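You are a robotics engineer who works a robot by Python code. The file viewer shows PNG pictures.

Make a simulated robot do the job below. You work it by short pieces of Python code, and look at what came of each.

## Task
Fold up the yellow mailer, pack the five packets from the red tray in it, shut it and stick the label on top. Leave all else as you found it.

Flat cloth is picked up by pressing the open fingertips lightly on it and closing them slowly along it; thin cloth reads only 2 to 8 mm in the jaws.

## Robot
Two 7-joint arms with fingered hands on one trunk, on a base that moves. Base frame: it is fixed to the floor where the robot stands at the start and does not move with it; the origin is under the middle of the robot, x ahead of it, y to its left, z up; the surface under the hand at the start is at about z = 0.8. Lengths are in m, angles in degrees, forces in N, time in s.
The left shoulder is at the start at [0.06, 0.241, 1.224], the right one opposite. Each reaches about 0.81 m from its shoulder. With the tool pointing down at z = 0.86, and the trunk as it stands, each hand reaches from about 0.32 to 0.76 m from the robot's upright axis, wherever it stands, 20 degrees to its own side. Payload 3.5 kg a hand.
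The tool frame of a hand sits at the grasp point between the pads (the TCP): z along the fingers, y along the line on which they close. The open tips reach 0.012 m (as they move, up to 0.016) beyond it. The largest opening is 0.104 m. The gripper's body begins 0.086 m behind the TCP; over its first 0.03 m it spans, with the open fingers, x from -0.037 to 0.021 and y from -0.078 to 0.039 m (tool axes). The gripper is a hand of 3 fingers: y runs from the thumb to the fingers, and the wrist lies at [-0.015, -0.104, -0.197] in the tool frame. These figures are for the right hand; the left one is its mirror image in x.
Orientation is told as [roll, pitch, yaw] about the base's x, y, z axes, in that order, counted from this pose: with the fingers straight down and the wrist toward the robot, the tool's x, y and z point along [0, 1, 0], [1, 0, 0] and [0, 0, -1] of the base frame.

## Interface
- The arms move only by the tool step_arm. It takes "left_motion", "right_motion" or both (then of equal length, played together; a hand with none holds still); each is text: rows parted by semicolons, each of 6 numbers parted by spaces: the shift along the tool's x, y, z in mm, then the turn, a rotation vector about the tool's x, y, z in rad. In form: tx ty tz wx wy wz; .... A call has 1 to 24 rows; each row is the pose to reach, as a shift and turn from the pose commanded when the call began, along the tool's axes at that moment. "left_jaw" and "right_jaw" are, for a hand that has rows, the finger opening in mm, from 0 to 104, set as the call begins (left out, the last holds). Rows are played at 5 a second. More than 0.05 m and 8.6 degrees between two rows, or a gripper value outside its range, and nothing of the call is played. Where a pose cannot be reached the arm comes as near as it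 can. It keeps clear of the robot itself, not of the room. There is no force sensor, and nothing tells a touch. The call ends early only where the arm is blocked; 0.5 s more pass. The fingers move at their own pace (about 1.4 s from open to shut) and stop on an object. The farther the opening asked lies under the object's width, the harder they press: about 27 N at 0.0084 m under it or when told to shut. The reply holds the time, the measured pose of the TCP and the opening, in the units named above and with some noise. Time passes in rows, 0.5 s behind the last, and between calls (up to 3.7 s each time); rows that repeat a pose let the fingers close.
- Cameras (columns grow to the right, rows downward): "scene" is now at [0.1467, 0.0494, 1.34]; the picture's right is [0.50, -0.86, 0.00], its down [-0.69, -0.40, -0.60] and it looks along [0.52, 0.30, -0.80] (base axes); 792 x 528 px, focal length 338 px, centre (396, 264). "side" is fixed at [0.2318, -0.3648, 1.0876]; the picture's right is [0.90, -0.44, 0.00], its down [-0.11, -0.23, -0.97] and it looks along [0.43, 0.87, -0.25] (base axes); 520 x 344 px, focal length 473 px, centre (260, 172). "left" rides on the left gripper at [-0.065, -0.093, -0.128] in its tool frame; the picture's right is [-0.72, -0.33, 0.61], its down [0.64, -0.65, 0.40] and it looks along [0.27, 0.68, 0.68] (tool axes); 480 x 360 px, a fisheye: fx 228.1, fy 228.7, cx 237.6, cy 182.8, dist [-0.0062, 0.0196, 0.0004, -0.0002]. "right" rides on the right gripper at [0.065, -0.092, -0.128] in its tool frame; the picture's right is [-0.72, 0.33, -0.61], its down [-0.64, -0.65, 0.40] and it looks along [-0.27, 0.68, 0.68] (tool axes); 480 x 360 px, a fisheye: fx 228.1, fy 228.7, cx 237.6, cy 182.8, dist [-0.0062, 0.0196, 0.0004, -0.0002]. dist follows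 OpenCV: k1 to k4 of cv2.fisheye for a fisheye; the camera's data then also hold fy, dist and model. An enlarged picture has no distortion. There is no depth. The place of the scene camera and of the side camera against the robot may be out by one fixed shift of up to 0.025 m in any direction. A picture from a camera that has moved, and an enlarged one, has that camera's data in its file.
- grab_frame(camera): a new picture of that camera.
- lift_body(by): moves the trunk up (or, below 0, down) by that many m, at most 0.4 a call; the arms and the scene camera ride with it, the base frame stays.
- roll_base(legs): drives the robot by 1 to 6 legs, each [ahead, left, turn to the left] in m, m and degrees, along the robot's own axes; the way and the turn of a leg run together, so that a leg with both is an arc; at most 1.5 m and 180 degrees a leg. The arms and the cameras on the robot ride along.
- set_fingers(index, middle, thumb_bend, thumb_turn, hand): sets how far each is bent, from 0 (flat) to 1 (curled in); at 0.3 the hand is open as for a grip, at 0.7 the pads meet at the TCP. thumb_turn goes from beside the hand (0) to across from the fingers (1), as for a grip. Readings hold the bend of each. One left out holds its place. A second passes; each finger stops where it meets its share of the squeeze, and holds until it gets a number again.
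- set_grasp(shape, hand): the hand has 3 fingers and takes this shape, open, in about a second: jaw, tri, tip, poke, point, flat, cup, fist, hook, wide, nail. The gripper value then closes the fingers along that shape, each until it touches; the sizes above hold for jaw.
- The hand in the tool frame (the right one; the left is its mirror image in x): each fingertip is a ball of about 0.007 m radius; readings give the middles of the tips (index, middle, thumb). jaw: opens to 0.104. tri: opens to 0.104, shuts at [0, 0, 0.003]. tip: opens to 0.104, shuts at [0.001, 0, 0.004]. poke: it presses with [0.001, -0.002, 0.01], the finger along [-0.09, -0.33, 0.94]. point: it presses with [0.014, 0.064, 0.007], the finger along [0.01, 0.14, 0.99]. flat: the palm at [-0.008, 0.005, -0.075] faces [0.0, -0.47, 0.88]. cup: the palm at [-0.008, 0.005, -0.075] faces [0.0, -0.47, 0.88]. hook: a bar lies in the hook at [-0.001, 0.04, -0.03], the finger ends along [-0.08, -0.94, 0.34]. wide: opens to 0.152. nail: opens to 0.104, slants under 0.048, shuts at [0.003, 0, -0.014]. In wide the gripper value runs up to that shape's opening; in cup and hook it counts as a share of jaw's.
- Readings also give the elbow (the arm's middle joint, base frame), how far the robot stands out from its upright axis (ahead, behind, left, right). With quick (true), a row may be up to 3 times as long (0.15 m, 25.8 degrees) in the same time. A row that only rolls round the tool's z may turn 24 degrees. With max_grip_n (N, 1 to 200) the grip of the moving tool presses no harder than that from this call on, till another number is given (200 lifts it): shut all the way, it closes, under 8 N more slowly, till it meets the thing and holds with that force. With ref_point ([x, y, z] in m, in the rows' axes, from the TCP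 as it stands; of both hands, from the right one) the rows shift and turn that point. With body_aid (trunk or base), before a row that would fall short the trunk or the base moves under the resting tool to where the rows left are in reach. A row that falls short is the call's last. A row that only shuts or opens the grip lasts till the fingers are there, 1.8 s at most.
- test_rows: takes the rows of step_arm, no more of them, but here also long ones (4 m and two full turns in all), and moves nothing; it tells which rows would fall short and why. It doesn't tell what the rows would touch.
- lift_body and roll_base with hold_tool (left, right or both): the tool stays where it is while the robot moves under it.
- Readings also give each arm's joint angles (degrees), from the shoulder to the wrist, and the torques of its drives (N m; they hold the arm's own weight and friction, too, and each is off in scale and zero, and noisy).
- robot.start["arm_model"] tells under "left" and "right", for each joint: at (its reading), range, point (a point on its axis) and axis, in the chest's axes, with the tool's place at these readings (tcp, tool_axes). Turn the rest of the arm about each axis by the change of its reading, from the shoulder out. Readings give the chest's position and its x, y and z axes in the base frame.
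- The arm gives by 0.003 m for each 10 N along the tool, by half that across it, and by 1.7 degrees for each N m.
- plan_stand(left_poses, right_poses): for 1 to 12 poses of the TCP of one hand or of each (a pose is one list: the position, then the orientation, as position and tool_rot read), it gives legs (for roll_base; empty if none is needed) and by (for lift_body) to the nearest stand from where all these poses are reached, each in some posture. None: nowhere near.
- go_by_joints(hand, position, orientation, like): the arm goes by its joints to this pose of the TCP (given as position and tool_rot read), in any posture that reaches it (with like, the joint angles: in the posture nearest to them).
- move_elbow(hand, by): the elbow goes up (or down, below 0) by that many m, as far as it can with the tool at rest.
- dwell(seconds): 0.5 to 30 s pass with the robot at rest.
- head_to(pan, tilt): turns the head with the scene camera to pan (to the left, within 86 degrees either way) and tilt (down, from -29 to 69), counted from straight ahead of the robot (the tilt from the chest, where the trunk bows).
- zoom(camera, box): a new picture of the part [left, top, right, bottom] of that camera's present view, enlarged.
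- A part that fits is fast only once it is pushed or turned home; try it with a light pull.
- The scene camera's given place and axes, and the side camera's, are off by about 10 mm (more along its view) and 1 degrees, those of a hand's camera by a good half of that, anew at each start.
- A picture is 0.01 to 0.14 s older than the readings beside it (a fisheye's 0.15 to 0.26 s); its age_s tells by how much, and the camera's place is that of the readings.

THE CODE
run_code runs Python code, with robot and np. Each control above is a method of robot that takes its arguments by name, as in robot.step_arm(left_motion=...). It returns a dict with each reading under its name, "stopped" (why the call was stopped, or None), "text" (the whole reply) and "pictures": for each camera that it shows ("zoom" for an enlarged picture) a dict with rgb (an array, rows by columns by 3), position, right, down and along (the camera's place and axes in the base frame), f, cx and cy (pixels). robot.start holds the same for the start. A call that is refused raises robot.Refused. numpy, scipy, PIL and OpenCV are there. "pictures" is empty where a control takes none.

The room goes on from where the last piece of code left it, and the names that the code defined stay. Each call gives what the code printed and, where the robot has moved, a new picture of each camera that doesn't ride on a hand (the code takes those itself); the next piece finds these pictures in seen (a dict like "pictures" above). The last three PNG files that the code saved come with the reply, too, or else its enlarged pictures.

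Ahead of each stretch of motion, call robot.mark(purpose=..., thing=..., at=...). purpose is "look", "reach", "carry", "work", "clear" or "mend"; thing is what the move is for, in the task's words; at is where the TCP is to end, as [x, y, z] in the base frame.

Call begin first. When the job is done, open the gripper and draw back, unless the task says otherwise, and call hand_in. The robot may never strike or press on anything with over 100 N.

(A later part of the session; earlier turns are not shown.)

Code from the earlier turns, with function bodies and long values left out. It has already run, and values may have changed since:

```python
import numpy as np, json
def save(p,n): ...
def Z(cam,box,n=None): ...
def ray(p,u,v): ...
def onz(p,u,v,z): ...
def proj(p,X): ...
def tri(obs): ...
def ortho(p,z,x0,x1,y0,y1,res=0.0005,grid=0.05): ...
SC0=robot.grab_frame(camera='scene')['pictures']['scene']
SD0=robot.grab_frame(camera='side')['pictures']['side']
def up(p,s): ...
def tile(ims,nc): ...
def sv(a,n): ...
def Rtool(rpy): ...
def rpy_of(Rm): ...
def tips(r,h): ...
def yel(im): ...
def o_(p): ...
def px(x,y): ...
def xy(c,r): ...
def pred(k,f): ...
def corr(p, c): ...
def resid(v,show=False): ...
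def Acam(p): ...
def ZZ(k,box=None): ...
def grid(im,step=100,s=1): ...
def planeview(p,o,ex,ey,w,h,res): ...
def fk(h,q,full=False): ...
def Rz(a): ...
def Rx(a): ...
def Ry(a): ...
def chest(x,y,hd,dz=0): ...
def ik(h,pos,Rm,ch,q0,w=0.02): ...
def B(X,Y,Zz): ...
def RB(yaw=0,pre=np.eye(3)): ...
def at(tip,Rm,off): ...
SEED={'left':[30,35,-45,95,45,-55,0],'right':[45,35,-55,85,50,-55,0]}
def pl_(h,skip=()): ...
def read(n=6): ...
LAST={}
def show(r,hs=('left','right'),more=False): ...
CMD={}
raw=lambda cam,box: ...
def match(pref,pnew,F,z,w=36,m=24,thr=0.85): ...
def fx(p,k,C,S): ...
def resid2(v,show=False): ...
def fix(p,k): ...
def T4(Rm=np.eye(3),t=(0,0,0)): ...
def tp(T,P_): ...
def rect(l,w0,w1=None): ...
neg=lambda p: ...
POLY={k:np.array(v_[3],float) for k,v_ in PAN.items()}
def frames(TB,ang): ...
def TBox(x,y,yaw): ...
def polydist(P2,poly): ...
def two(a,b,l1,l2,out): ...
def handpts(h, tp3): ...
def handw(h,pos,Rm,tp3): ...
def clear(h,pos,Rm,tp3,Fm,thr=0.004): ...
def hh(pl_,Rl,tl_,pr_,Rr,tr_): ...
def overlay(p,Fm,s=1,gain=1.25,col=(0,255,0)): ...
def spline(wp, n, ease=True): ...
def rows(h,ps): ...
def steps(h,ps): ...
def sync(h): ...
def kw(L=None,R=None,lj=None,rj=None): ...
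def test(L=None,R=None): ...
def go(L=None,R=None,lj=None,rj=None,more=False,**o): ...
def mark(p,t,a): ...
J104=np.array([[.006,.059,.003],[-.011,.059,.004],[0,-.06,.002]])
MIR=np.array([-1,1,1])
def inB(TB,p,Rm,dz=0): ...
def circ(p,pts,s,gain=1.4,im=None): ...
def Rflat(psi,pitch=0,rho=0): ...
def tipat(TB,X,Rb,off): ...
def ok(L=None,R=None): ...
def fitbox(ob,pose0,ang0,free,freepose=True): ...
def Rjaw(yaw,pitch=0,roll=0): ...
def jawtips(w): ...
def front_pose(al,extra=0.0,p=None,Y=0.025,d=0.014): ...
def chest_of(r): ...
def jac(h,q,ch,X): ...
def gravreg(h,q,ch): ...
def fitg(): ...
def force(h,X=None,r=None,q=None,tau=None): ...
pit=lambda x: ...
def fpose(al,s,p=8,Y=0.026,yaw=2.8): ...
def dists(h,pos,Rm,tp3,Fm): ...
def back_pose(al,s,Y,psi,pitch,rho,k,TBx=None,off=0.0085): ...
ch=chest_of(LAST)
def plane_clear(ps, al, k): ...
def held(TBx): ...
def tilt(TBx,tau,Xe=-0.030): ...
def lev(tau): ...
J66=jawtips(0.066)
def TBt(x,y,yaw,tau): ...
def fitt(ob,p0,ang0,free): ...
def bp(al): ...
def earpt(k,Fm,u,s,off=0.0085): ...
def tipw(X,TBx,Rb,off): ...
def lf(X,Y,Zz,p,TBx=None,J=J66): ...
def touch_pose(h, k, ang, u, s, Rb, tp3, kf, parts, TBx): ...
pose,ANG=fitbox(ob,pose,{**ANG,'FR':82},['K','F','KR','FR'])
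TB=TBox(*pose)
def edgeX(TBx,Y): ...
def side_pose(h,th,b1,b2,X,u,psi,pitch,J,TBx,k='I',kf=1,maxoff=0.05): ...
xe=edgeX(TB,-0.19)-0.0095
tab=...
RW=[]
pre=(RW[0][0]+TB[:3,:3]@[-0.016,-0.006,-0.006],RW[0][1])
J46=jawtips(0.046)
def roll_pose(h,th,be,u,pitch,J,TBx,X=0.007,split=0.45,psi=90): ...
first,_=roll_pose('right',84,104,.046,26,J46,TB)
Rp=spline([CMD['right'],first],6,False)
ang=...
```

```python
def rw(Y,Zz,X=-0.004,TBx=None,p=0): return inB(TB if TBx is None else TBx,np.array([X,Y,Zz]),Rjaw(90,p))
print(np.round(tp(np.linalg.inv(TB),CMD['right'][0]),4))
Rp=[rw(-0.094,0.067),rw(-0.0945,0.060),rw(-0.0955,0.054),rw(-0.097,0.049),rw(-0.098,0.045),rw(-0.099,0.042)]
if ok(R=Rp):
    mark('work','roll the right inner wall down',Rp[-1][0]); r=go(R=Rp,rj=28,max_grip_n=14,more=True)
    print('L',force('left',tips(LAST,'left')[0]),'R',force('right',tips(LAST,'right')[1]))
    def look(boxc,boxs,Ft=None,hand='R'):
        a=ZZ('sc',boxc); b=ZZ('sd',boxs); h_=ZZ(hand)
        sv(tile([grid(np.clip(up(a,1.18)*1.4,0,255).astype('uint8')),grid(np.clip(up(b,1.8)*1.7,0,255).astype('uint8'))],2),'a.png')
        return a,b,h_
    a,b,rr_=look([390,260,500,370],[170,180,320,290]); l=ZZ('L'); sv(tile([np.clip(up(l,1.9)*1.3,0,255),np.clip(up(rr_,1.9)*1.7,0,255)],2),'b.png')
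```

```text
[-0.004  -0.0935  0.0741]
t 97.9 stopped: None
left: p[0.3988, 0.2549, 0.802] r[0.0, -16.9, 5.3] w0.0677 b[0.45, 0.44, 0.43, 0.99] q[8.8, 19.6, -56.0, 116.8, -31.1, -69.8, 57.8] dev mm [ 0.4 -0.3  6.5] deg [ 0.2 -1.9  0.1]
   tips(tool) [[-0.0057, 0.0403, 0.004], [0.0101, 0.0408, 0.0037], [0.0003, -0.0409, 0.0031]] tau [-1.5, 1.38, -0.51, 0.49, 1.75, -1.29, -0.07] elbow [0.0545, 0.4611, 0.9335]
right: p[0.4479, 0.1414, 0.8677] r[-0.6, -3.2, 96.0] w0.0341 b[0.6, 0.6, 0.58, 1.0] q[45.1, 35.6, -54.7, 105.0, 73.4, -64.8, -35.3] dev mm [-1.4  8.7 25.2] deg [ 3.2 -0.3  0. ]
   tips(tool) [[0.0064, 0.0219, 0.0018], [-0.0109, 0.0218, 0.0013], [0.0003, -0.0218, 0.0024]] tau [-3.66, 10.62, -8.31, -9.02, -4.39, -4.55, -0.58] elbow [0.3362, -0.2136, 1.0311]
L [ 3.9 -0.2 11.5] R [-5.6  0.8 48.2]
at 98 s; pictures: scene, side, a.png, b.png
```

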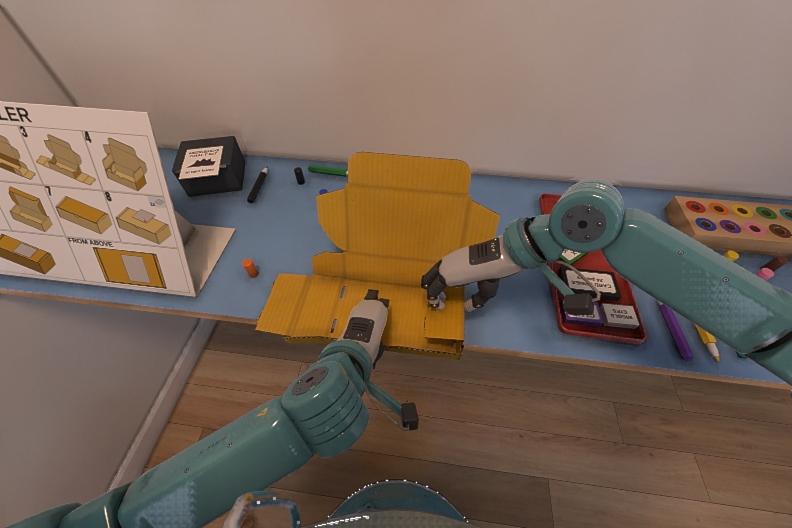

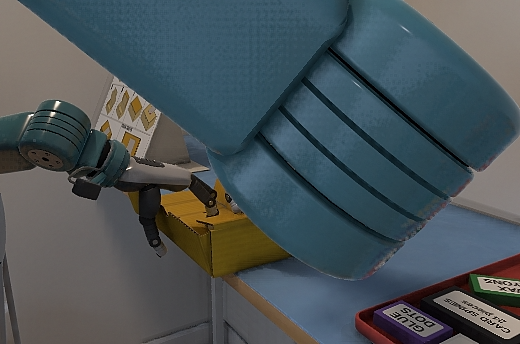

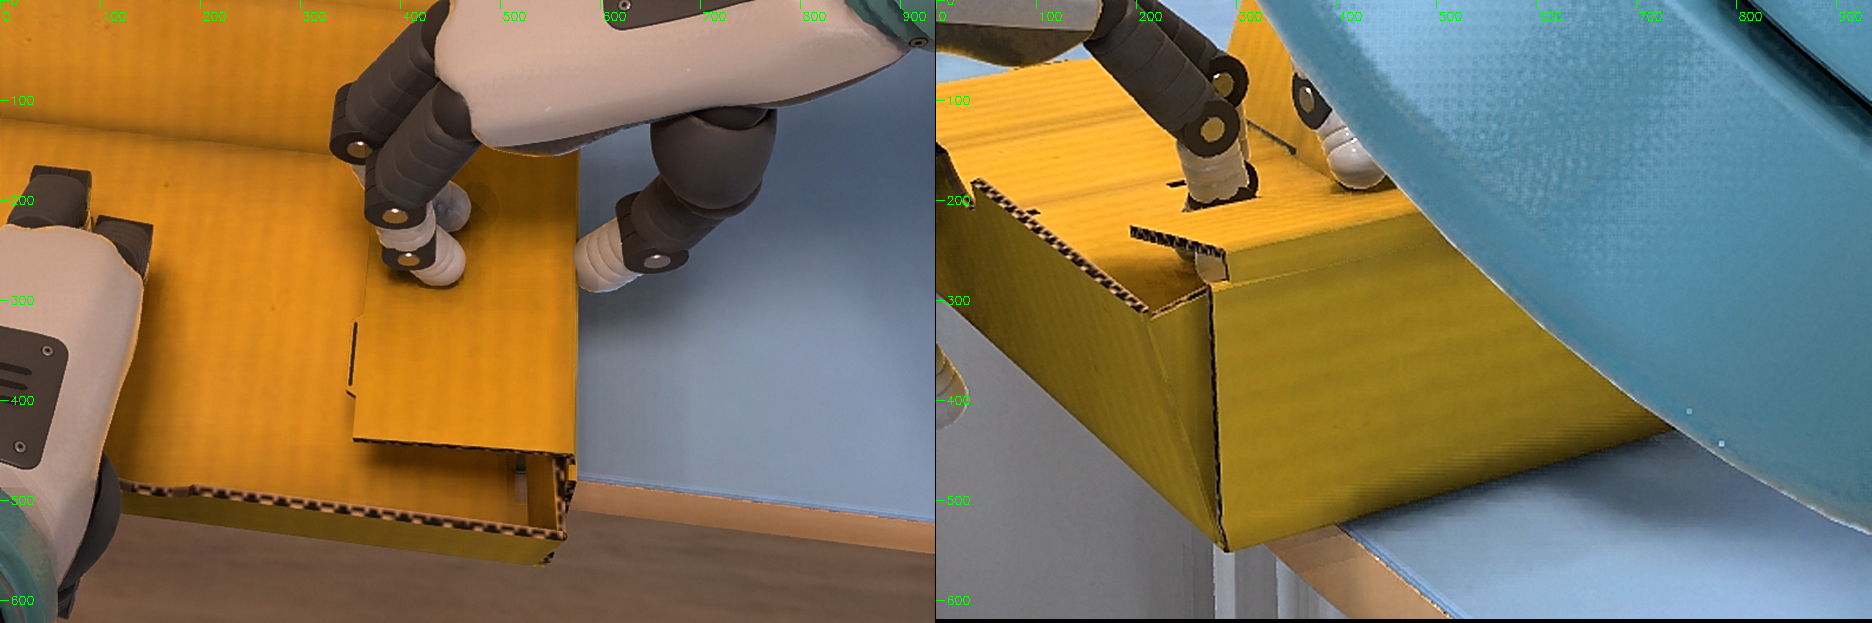

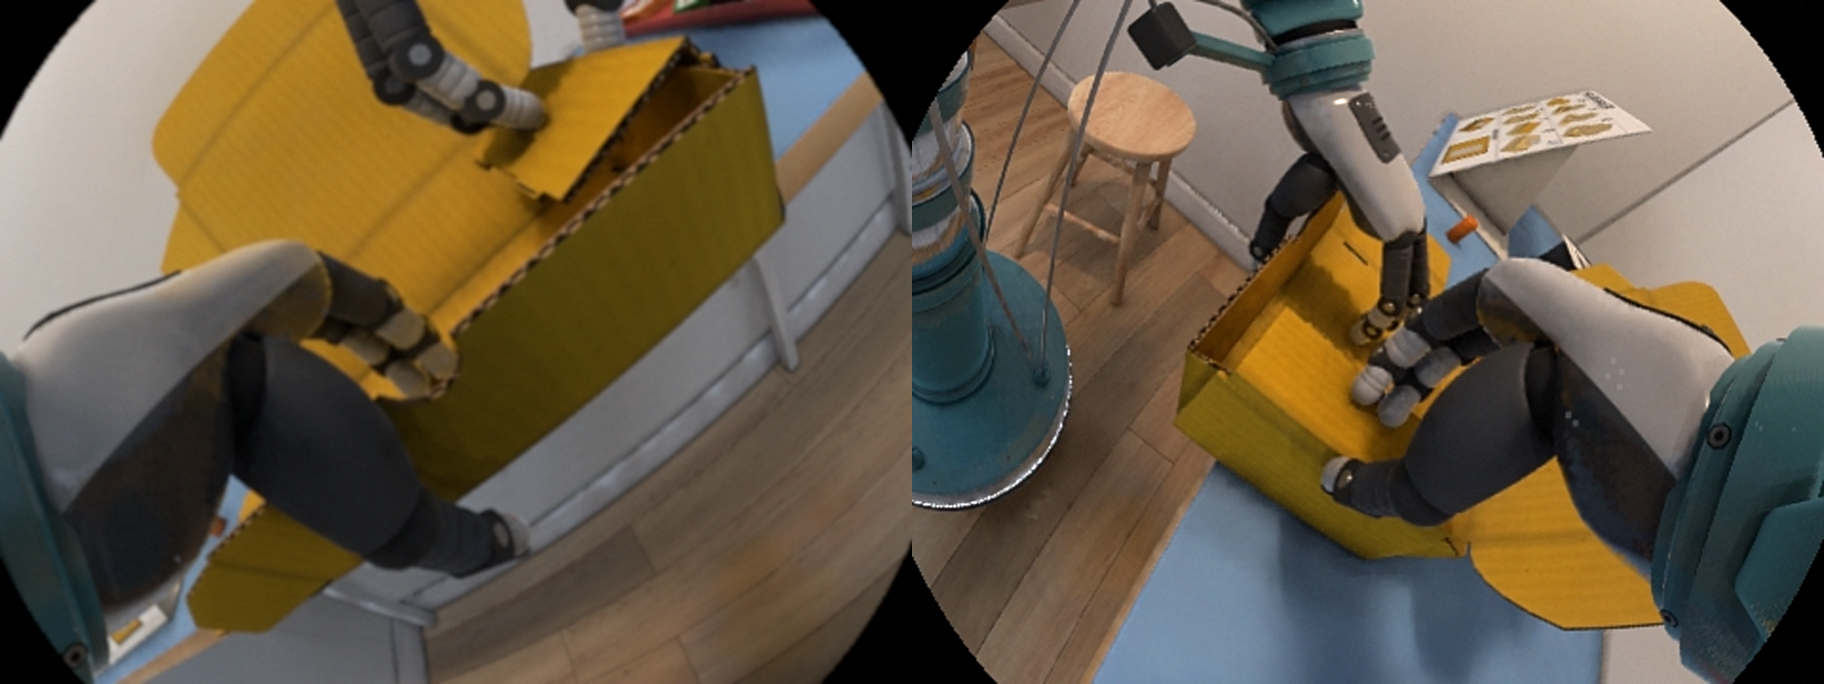

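```python
Rp=[rw(-0.096,0.052),rw(-0.094,0.060),rw(-0.093,0.064)]
mark('mend','ease off the right inner wall',Rp[-1][0]); r=go(R=Rp,more=True)
print('L',force('left',tips(LAST,'left')[0]),'R',force('right',tips(LAST,'right')[1]))
S0=fix(SC0,'sc'); D0=fix(SD0,'sd')
CARD=[tri([(S0,232,64),(D0,188,42)]),tri([(S0,66,28),(D0,124,42)]),tri([(S0,241,227),(D0,136,180)])]; print(CARD)
CAP=tri([(S0,286,207),(D0,179.5,168.5)]); print(CAP,tp(np.linalg.inv(TB),CAP[0]))
a,b,rr_=look([390,260,500,370],[170,180,320,290]); a2=ZZ('sc',[240,190,600,400]); sv(overlay(a2,frames(TB,{**ANG,'RO':90,'RS':20,'RI':75}),1.5),'b.png')
```

```text
t 99.0 stopped: None
left: p[0.3995, 0.2565, 0.8024] r[0.0, -16.8, 5.3] w0.0654 b[0.45, 0.45, 0.45, 0.99] q[8.8, 19.6, -56.0, 117.0, -31.1, -70.0, 57.7] dev mm [1.1 1.3 6.9] deg [ 0.2 -1.8  0.1]
   tips(tool) [[-0.0057, 0.0403, 0.004], [0.0108, 0.04, 0.004], [0.0003, -0.0409, 0.0031]] tau [-1.69, 1.52, -0.24, -0.05, 1.75, -1.17, -0.04] elbow [0.0588, 0.4611, 0.9345]
right: p[0.4475, 0.1398, 0.8709] r[-0.2, -1.0, 95.8] w0.0305 b[0.6, 0.6, 0.59, 1.0] q[46.2, 35.0, -55.4, 106.0, 71.3, -67.1, -32.0] dev mm [-1.1  1.1  6.4] deg [ 1.  -0.1 -0.1]
   tips(tool) [[0.0064, 0.021, 0.0024], [-0.0105, 0.0214, 0.0033], [0.0005, -0.0199, 0.0023]] tau [7.93, 4.01, 0.29, 0.69, -0.59, -1.39, 0.07] elbow [0.3435, -0.2109, 1.0336]
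L [ 1.9  0.  13.1] R [ 0.7  1.5 12.6]
[(array([0.51963599, 0.59697661, 1.07661949]), [0.0001, 0.0001]), (array([0.46207303, 0.98370717, 1.08097333]), [0.0007, 0.0007]), (array([0.3946139 , 0.58241511, 0.80504691]), [0.0013, 0.0013])]
(array([0.4667972 , 0.51210721, 0.83732075]), [0.0013, 0.0013]) [0.05274892 0.27651769 0.03682075]
at 99 s; pictures: scene, side, a.png, b.png
```

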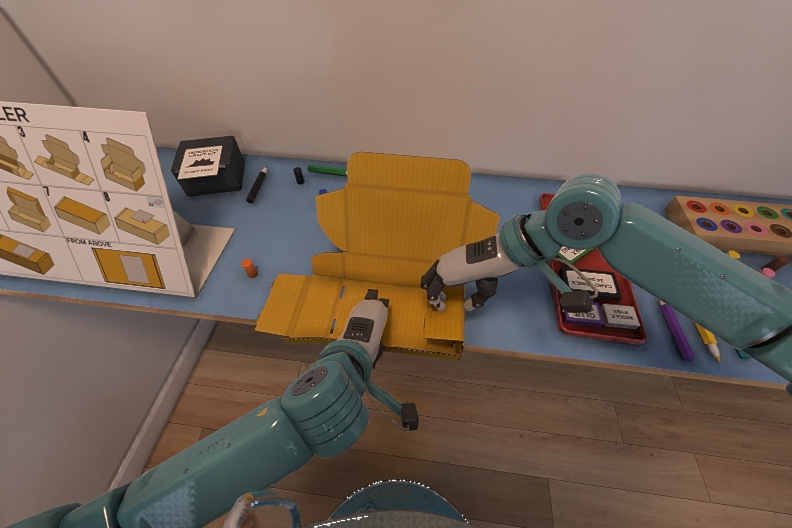

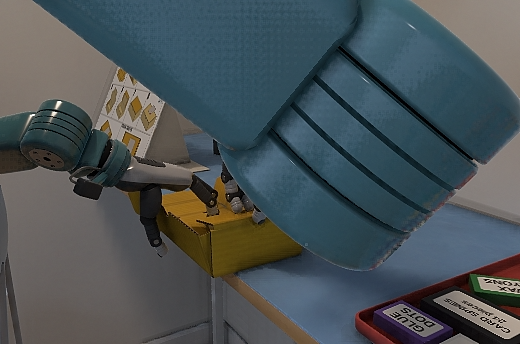

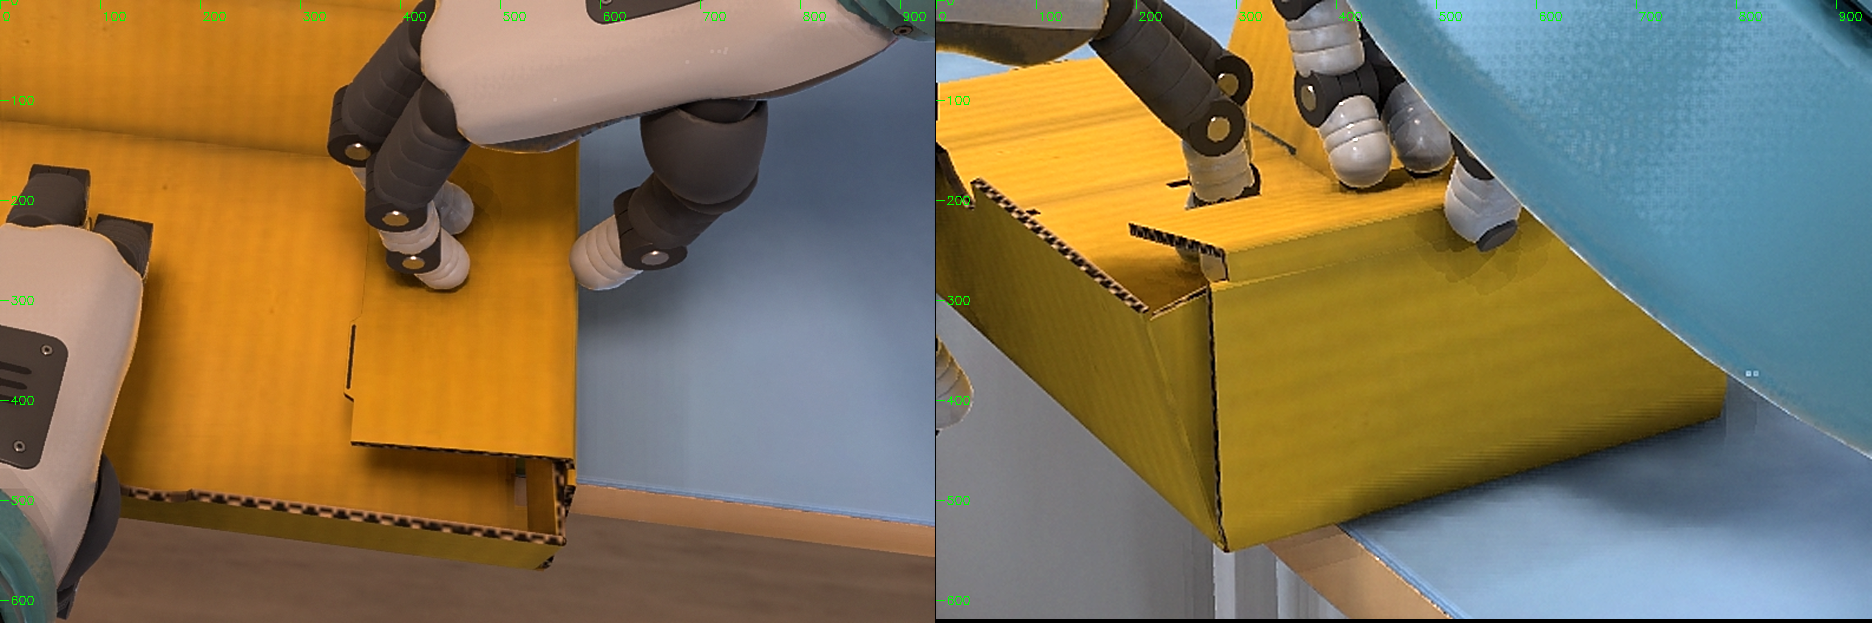

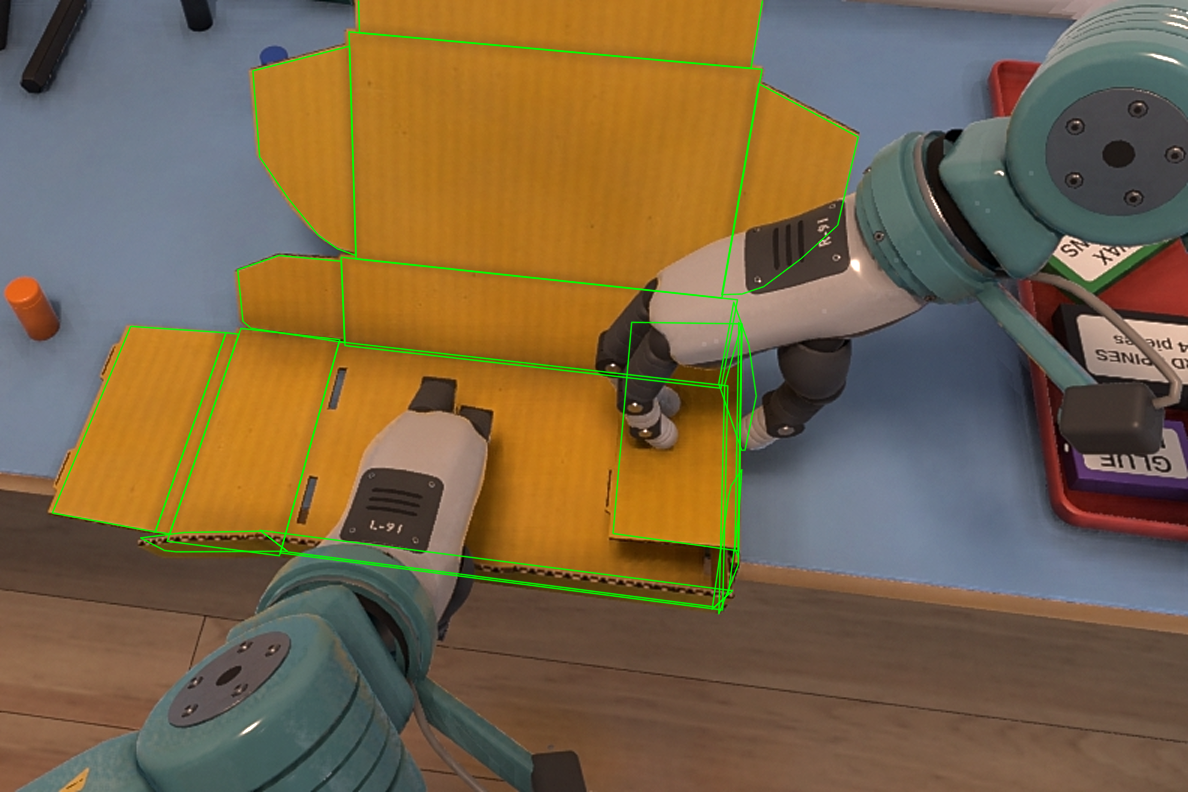

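```python
def widetips(w):
    y=w/2+0.007; z=0.0035-0.0165*np.clip((w-0.104)/0.048,0,1)**1.3
    return np.array([[.006,y,z],[-.011,y+.001,z+.001],[0,-y-.0012,z-.0005]])
JW=widetips(0.152)
cA,cB,cC=CARD[2][0],CARD[0][0],CARD[1][0]; ce1=cC-cB; ce1[2]=0; ce1/=np.linalg.norm(ce1); ce2=(cB-cA)-ce1*((cB-cA)@ce1); cH=np.linalg.norm(ce2); ce2/=cH; cn=np.cross(ce1,ce2)
OBST=[(CAP[0][:2],0.008,0.838,'orange cap'),(np.array([0.672,0.446]),0.008,0.84,'blue cap')]
def obst(h,pos,Rm,J):
    Pw,rad,nm=handw(h,pos,Rm,J); o={}
    for c_,r_,zt,n in OBST: o[n]=round(1000*(np.hypot(np.maximum(np.linalg.norm(Pw[:,:2]-c_,axis=1)-r_,0),np.maximum(Pw[:,2]-zt,0))-rad).min())
    d=Pw-cA; u_=d@ce1; v_=d@ce2; o['card']=round(1000*(np.sqrt(np.maximum(-u_,0)**2+np.maximum(v_-cH,0)**2+np.maximum(-v_,0)**2+(d@cn)**2)-rad).min())
    return o
def g2(X,Y,Zz,yaw=0,roll=-52,J=JW,TBx=None):
    return tipat(TB if TBx is None else TBx,(X,Y,Zz),Rjaw(yaw,0,roll),(J[0]+J[2])/2*MIR)
def driven(h,ps,J,ang,k,lo,hi,TBx=None,group=None):
    # smallest angle of panel k, from hi down, that the hand leaves free
    Pw,rad,nm=handw(h,*ps,J); last=None
    for e_ in np.arange(hi,lo-1,-2):
        Fm=frames(TB if TBx is None else TBx,{**ang,k:e_})
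        for kk in (group or [k]):
            T=Fm[kk]; l=(Pw-T[:3,3])@T[:3,:3]; d=np.hypot(polydist(l[:,:2],POLY[kk]),l[:,2])-0.0015-rad
            if d.min()<0: return (int(e_+2),str(nm[d.argmin()]),np.round(l[d.argmin(),:2]*1000).astype(int).tolist())
    return None
ANG.update(F=74,K=69.6,RO=90,RS=15,RI=90,FR=98,KR=98)
KG=[g2(-0.022,0.182,0.034,14),g2(-0.020,0.170,0.030,14),g2(-0.004,0.170,0.030,14),g2(0.012,0.168,0.030,12),g2(0.014,0.158,0.030,6),g2(0.013,0.147,0.030,0),g2(0.006,0.135,0.030,0),g2(0.001,0.122,0.030,0),g2(0.0,0.108,0.030,0),g2(0.0,0.094,0.030,0)]
for ps in KG:
    print(np.round(tp(np.linalg.inv(TB),ps[0]+(JW*MIR)@ps[1].T)*1000).astype(int).tolist(),'FL',driven('left',ps,JW,ANG,'FL',-8,70),'KL',driven('left',ps,JW,ANG,'KL',-4,70),[x for x in clear('left',*ps,JW,frames(TB,ANG),0.006) if x[:2] not in('FL','KL')],obst('left',*ps,JW))
J130=widetips(0.13); ps=KG[-1]; print(clear('left',*ps,J130,frames(TB,{**ANG,'F':90,'K':90,'FL':45,'KL':45}),0.006))
for ps in (KG[0],KG[-1]): print(ik('left',*ps,ch,SEED['left']))
```

```text
[[60, 200, 36], [58, 210, 22], [-104, 164, 32]] FL None KL None [] {'orange cap': 19, 'blue cap': 176, 'card': 89}
[[62, 188, 32], [60, 198, 18], [-102, 152, 28]] FL None KL None [] {'orange cap': 29, 'blue cap': 173, 'card': 99}
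[[78, 188, 32], [76, 198, 18], [-86, 152, 28]] FL (4, 'thumb', [63, 46]) KL None [] {'orange cap': 27, 'blue cap': 157, 'card': 98}
[[94, 183, 32], [93, 193, 18], [-70, 153, 28]] FL (18, 'thumb', [65, 42]) KL None [] {'orange cap': 27, 'blue cap': 141, 'card': 94}
[[97, 165, 32], [97, 174, 18], [-69, 151, 28]] FL (22, 'thumb', [63, 41]) KL None [] {'orange cap': 34, 'blue cap': 138, 'card': 88}
[[97, 145, 32], [98, 155, 18], [-71, 149, 28]] FL (24, 'thumb', [60, 41]) KL (2, 'index', [55, -51]) [] {'orange cap': 43, 'blue cap': 141, 'card': 82}
[[90, 133, 32], [91, 143, 18], [-78, 137, 28]] FL (24, 'thumb', [52, 48]) KL (18, 'index', [46, -51]) [] {'orange cap': 56, 'blue cap': 150, 'card': 95}
[[85, 120, 32], [86, 130, 18], [-83, 124, 28]] FL (28, 'thumb', [44, 54]) KL (34, 'index1', [43, -54]) [] {'orange cap': 69, 'blue cap': 157, 'card': 107}
[[84, 106, 32], [85, 116, 18], [-84, 110, 28]] FL (40, 'thumb', [29, 54]) KL (72, 'index', [-3, -38]) ['F/thumb:4', 'K/index:-2'] {'orange cap': 83, 'blue cap': 160, 'card': 116}
[[84, 92, 32], [85, 102, 18], [-84, 96, 28]] FL (72, 'thumb', [-3, 40]) KL (72, 'index', [6, -46]) ['F/thumb:-6', 'K/index:-8', 'K/middle:3'] {'orange cap': 96, 'blue cap': 164, 'card': 126}
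['F/thumb:-9', 'K/index1:-1', 'K/index:-10', 'K/middle:0', 'FL/thumb1:-4', 'FL/thumb:-9', 'KL/index1:-10', 'KL/index:-10', 'KL/middle:0', 'lid/index:6', 'DL/index1:4', 'DL/index:4', 'table/middle:6']
(array([ -4.63180937,  45.76235796, -19.76831966, 108.45572932,
        62.34499326, -21.31684986,  36.33366577]), np.float64(3.249429732837609e-16), np.float64(35.54427067960327), array([-0.01258663,  0.58006567,  1.00597404]))
(array([  9.11056606,  35.33303712, -28.60069225, 101.67611742,
        68.02929228, -32.72490607,  22.53322446]), np.float64(2.6236792227207332e-16), np.float64(42.32388257692078), array([0.04757412, 0.54487764, 0.97196476]))
at 99 s; pictures: none, as the robot has not moved
```

```python
KG=[g2(-0.022,0.182,0.034,14),g2(-0.020,0.170,0.030,14),g2(-0.004,0.170,0.030,14),g2(0.012,0.168,0.030,12),g2(0.014,0.158,0.029,6,-55),g2(0.013,0.147,0.027,0,-60),g2(0.006,0.135,0.025,0,-65),g2(0.002,0.122,0.024,0,-68),g2(0.001,0.110,0.024,0,-70),g2(0.001,0.099,0.024,0,-70)]
for ps in KG[4:]:
    print(np.round(tp(np.linalg.inv(TB),ps[0]+(JW*MIR)@ps[1].T)*1000).astype(int).tolist(),'FL',driven('left',ps,JW,ANG,'FL',-8,70),'KL',driven('left',ps,JW,ANG,'KL',-4,70),[x for x in clear('left',*ps,JW,frames(TB,ANG),0.004) if x[:2] not in('FL','KL')],obst('left',*ps,JW))
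c=CMD['left']
w1=lf(-0.004,0.024,0.024,15); w2=lf(-0.012,0.10,0.030,13); w3=tipat(TB,(-0.012,0.175,0.050),Rjaw(3,8,-18),J66[0]*MIR)
pre=g2(-0.030,0.200,0.062,14,-48)
Lp=[(c[0]+[0,0,0.014],c[1]),w1]+spline([w1,w2,w3,pre],13)
for x in Lp[1:]: print(clear('left',*x,J66,frames(TB,ANG),0.006),obst('left',*x,J66),end=';')
print(); print(clear('left',*pre,JW,frames(TB,ANG),0.012),obst('left',*pre,JW))
print(robot.test_rows(left_motion=rows('left',Lp[1::2]+[pre]+KG))['text'],steps('left',Lp))
```

```text
[[97, 165, 31], [97, 174, 17], [-69, 151, 27]] FL (20, 'thumb', [64, 40]) KL None [] {'orange cap': 31, 'blue cap': 138, 'card': 83}
[[97, 145, 29], [98, 153, 14], [-71, 149, 25]] FL (22, 'thumb', [61, 36]) KL (2, 'index', [62, -48]) [] {'orange cap': 37, 'blue cap': 141, 'card': 69}
[[90, 134, 28], [91, 140, 12], [-78, 136, 22]] FL (22, 'thumb', [62, 41]) KL (18, 'index1', [67, -46]) [] {'orange cap': 49, 'blue cap': 150, 'card': 72}
[[86, 121, 27], [87, 126, 11], [-82, 123, 21]] FL (24, 'thumb1', [64, 46]) KL (34, 'index1', [63, -42]) ['table/middle:4'] {'orange cap': 62, 'blue cap': 156, 'card': 78}
[[85, 109, 27], [86, 114, 10], [-83, 111, 21]] FL (34, 'thumb1', [68, 46]) KL (42, 'index1', [62, -41]) ['K/index:3', 'table/middle:3'] {'orange cap': 73, 'blue cap': 158, 'card': 82}
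[[85, 98, 27], [86, 103, 10], [-83, 100, 21]] FL (44, 'thumb1', [57, 46]) KL (72, 'index', [-4, -34]) ['F/thumb:0', 'K/index:-4', 'table/middle:3'] {'orange cap': 82, 'blue cap': 161, 'card': 88}
[] {'orange cap': 224, 'blue cap': 273, 'card': 301};[] {'orange cap': 213, 'blue cap': 268, 'card': 290};[] {'orange cap': 199, 'blue cap': 264, 'card': 276};[] {'orange cap': 182, 'blue cap': 258, 'card': 258};[] {'orange cap': 161, 'blue cap': 252, 'card': 235};[] {'orange cap': 130, 'blue cap': 244, 'card': 201};['FL/thumb:4'] {'orange cap': 98, 'blue cap': 240, 'card': 159};[] {'orange cap': 82, 'blue cap': 240, 'card': 134};[] {'orange cap': 72, 'blue cap': 239, 'card': 119};[] {'orange cap': 63, 'blue cap': 236, 'card': 107};[] {'orange cap': 56, 'blue cap': 232, 'card': 97};[] {'orange cap': 49, 'blue cap': 229, 'card': 90};[] {'orange cap': 45, 'blue cap': 225, 'card': 86};[] {'orange cap': 41, 'blue cap': 222, 'card': 82};
[] {'orange cap': 29, 'blue cap': 187, 'card': 82}
every row is in reach
left fingertips at the last pose, as now bent (base frame): [[0.475, 0.317, 0.82], [0.475, 0.323, 0.804], [0.395, 0.312, 0.815]] (37, np.float64(7.8))
at 99 s; pictures: scene, side
```

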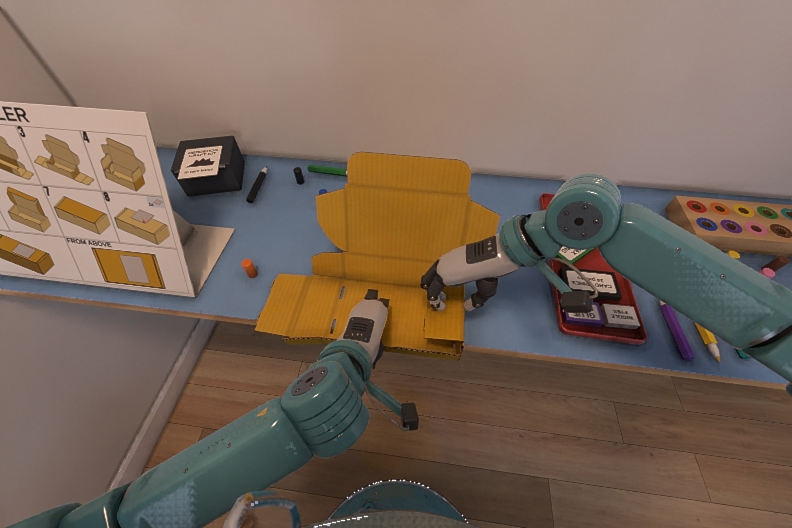

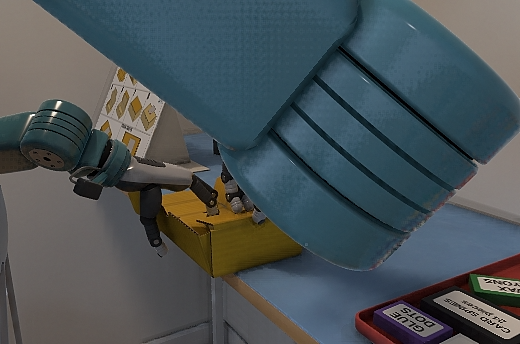

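```python
w2=lf(-0.016,0.10,0.030,13); w3=tipat(TB,(-0.016,0.178,0.048),Rjaw(3,8,-16),J66[0]*MIR)
Lp=[(c[0]+[0,0,0.014],c[1]),w1]+spline([w1,w2,w3,pre],13)
if ok(Lp):
    mark('reach','front and back walls of the yellow mailer',Lp[-1][0]); r=go(Lp)
    r=robot.set_grasp(shape='wide',hand='left'); show(r,more=True)
    a=ZZ('sc',[180,190,540,400]); l=ZZ('L'); b=ZZ('sd',[60,130,330,310])
    sv(circ(a,tips(r,'left'),1.5,im=overlay(a,frames(TB,ANG),1.5)),'a.png'); sv(tile([overlay(l,frames(TB,ANG),1.8),overlay(b,frames(TB,ANG),1.8)],2),'b.png')
```

```text
t 102.4 stopped: None
left: p[0.3952, 0.4199, 0.8514] r[-48.0, 0.0, 20.1] w0.0635 b[0.45, 0.45, 0.47, 1.0] q[1.1, 62.6, -31.5, 116.1, 36.4, -16.2, 74.0] dev mm [-0.5 -0.4 -0. ] deg [ 0.  -0.   0.2]
right: p[0.4482, 0.14, 0.8715] r[-0.3, -0.6, 95.9] w0.0271 b[0.61, 0.61, 0.61, 1.0] q[46.5, 34.9, -55.5, 106.3, 71.1, -67.5, -31.7] dev mm [-0.4  1.3  7. ] deg [ 0.6 -0.2 -0. ]
t 103.3 stopped: None
left: p[0.3952, 0.4199, 0.8515] r[-47.8, -0.1, 20.1] w0.1494 b[0.15, 0.17, 0.0, 1.0] q[1.0, 62.5, -31.4, 116.1, 36.3, -16.3, 74.0] dev mm [-0.5 -0.4  0.1] deg [ 0.2 -0.   0.2]
   tips(tool) [[-0.0052, 0.0805, -0.0135], [0.0108, 0.081, -0.0123], [0.0, -0.0819, -0.013]] tau [4.13, 6.59, 4.58, 3.94, -0.08, 0.77, -0.05] elbow [0.0029, 0.6358, 1.0677]
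right: p[0.4482, 0.14, 0.8715] r[-0.3, -0.6, 95.9] w0.0271 b[0.61, 0.61, 0.61, 1.0] q[46.5, 34.9, -55.5, 106.3, 71.1, -67.5, -31.7] dev mm [-0.4  1.3  7. ] deg [ 0.6 -0.2 -0. ]
   tips(tool) [[0.0063, 0.02, 0.0025], [-0.0112, 0.0199, 0.003], [-0.0004, -0.0226, 0.0027]] tau [7.47, 4.24, 0.45, 0.39, -0.7, -1.12, 0.07] elbow [0.3421, -0.2092, 1.034]
at 103 s; pictures: scene, side, a.png, b.png
```

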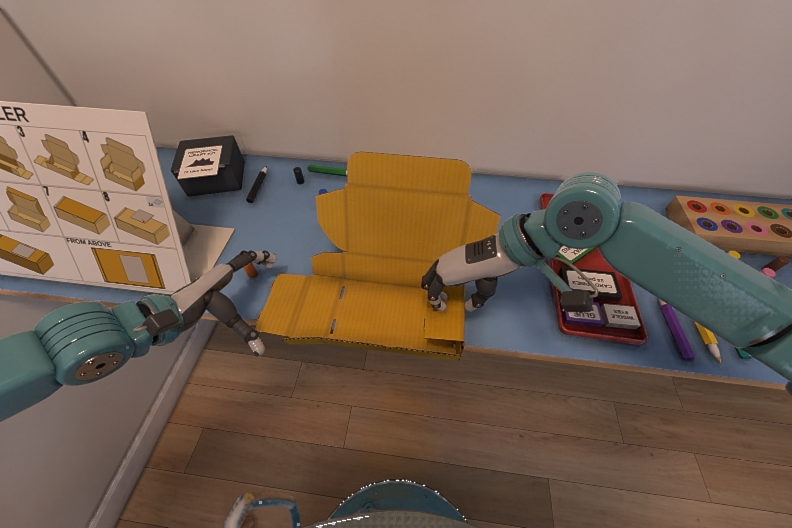

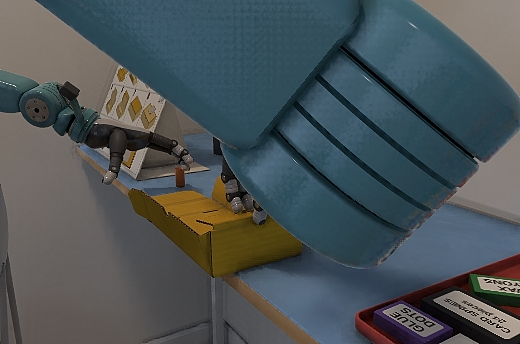

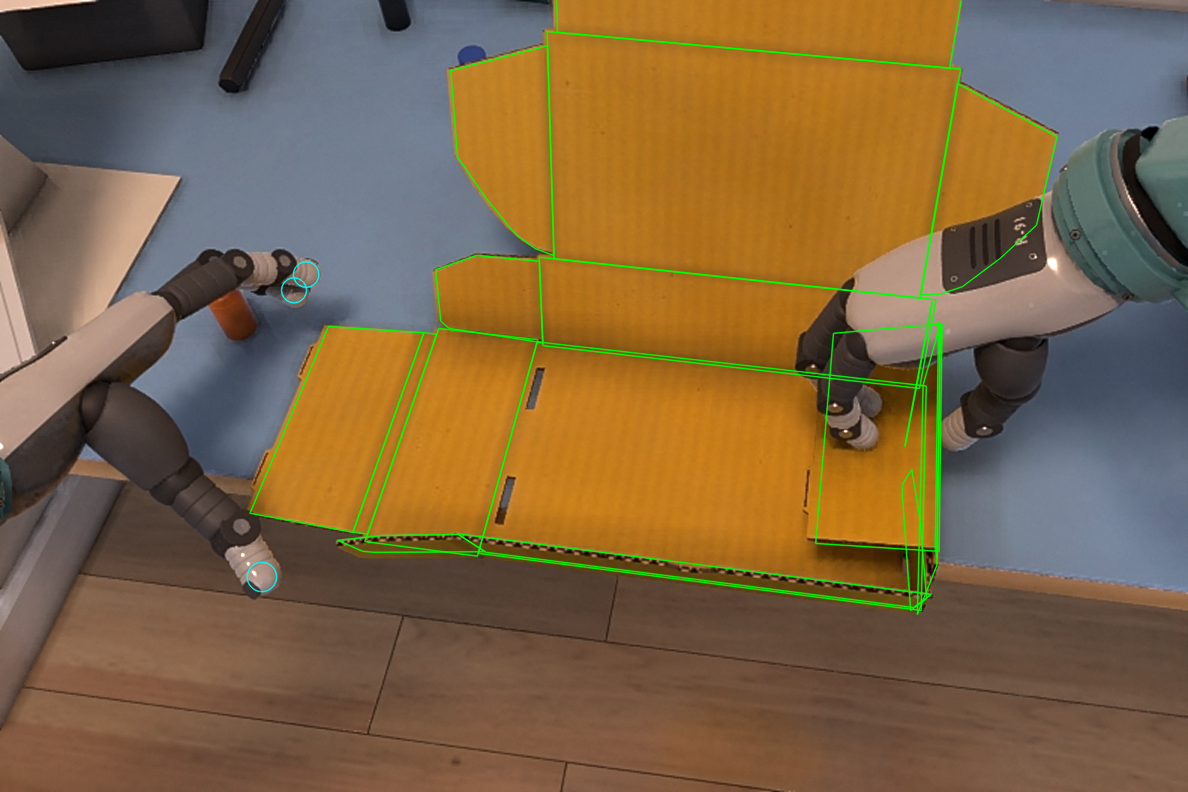

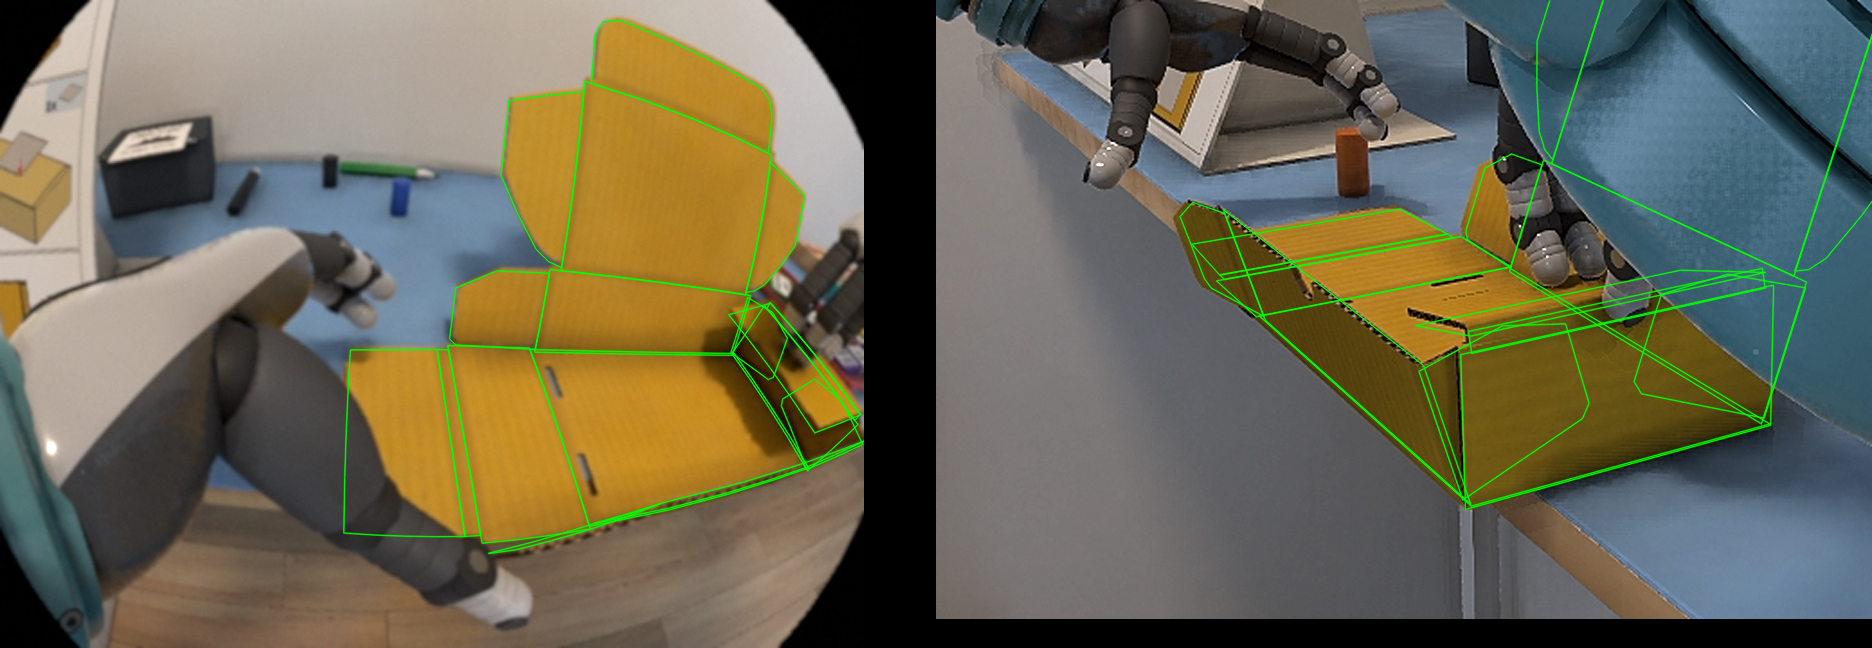

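```python
Lp=spline([CMD['left'],KG[0],KG[1]],4,False)+KG[2:9]
if ok(Lp):
    mark('reach','front and back walls of the yellow mailer',Lp[-1][0]); r=go(Lp,more=True)
    print('L',force('left'),'R',force('right',tips(LAST,'right')[1]))
    a=ZZ('sc',[230,220,500,400]); l=ZZ('L'); b=ZZ('sd',[100,150,330,300]); Ft=frames(TB,{**ANG,'FL':34,'KL':40})
    sv(circ(a,tips(r,'left'),1.5,im=overlay(a,Ft,1.5)),'a.png'); sv(tile([overlay(l,Ft,1.8),overlay(b,Ft,1.8)],2),'b.png')
```

```text
t 106.2 stopped: None
left: p[0.433, 0.3315, 0.8164] r[-70.1, -0.1, 5.7] w0.1521 b[0.15, 0.16, 0.0, 1.0] q[54.3, 50.2, -103.2, 86.2, 50.3, 28.7, 83.0] dev mm [-1.4  1.7 -0.7] deg [-0.1 -0.1 -0.2]
   tips(tool) [[-0.0053, 0.0821, -0.0142], [0.0115, 0.0834, -0.0134], [0.0002, -0.0842, -0.015]] tau [8.33, 1.76, 4.17, 3.08, -0.15, 0.94, -0.02] elbow [0.1537, 0.6172, 1.0761]
right: p[0.4482, 0.1402, 0.8714] r[-0.3, -0.6, 95.9] w0.0268 b[0.61, 0.61, 0.61, 1.0] q[46.5, 34.9, -55.5, 106.3, 71.1, -67.5, -31.7] dev mm [-0.4  1.5  6.9] deg [ 0.6 -0.2 -0. ]
   tips(tool) [[0.0063, 0.02, 0.0025], [-0.0104, 0.0197, 0.0025], [-0.0004, -0.0226, 0.0027]] tau [7.36, 4.12, 0.78, 0.4, -0.63, -1.05, 0.01] elbow [0.3421, -0.2092, 1.034]
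L [-0.1  3.1  0.4] R [-0.3  0.3 13.5]
at 106 s; pictures: scene, side, a.png, b.png
```

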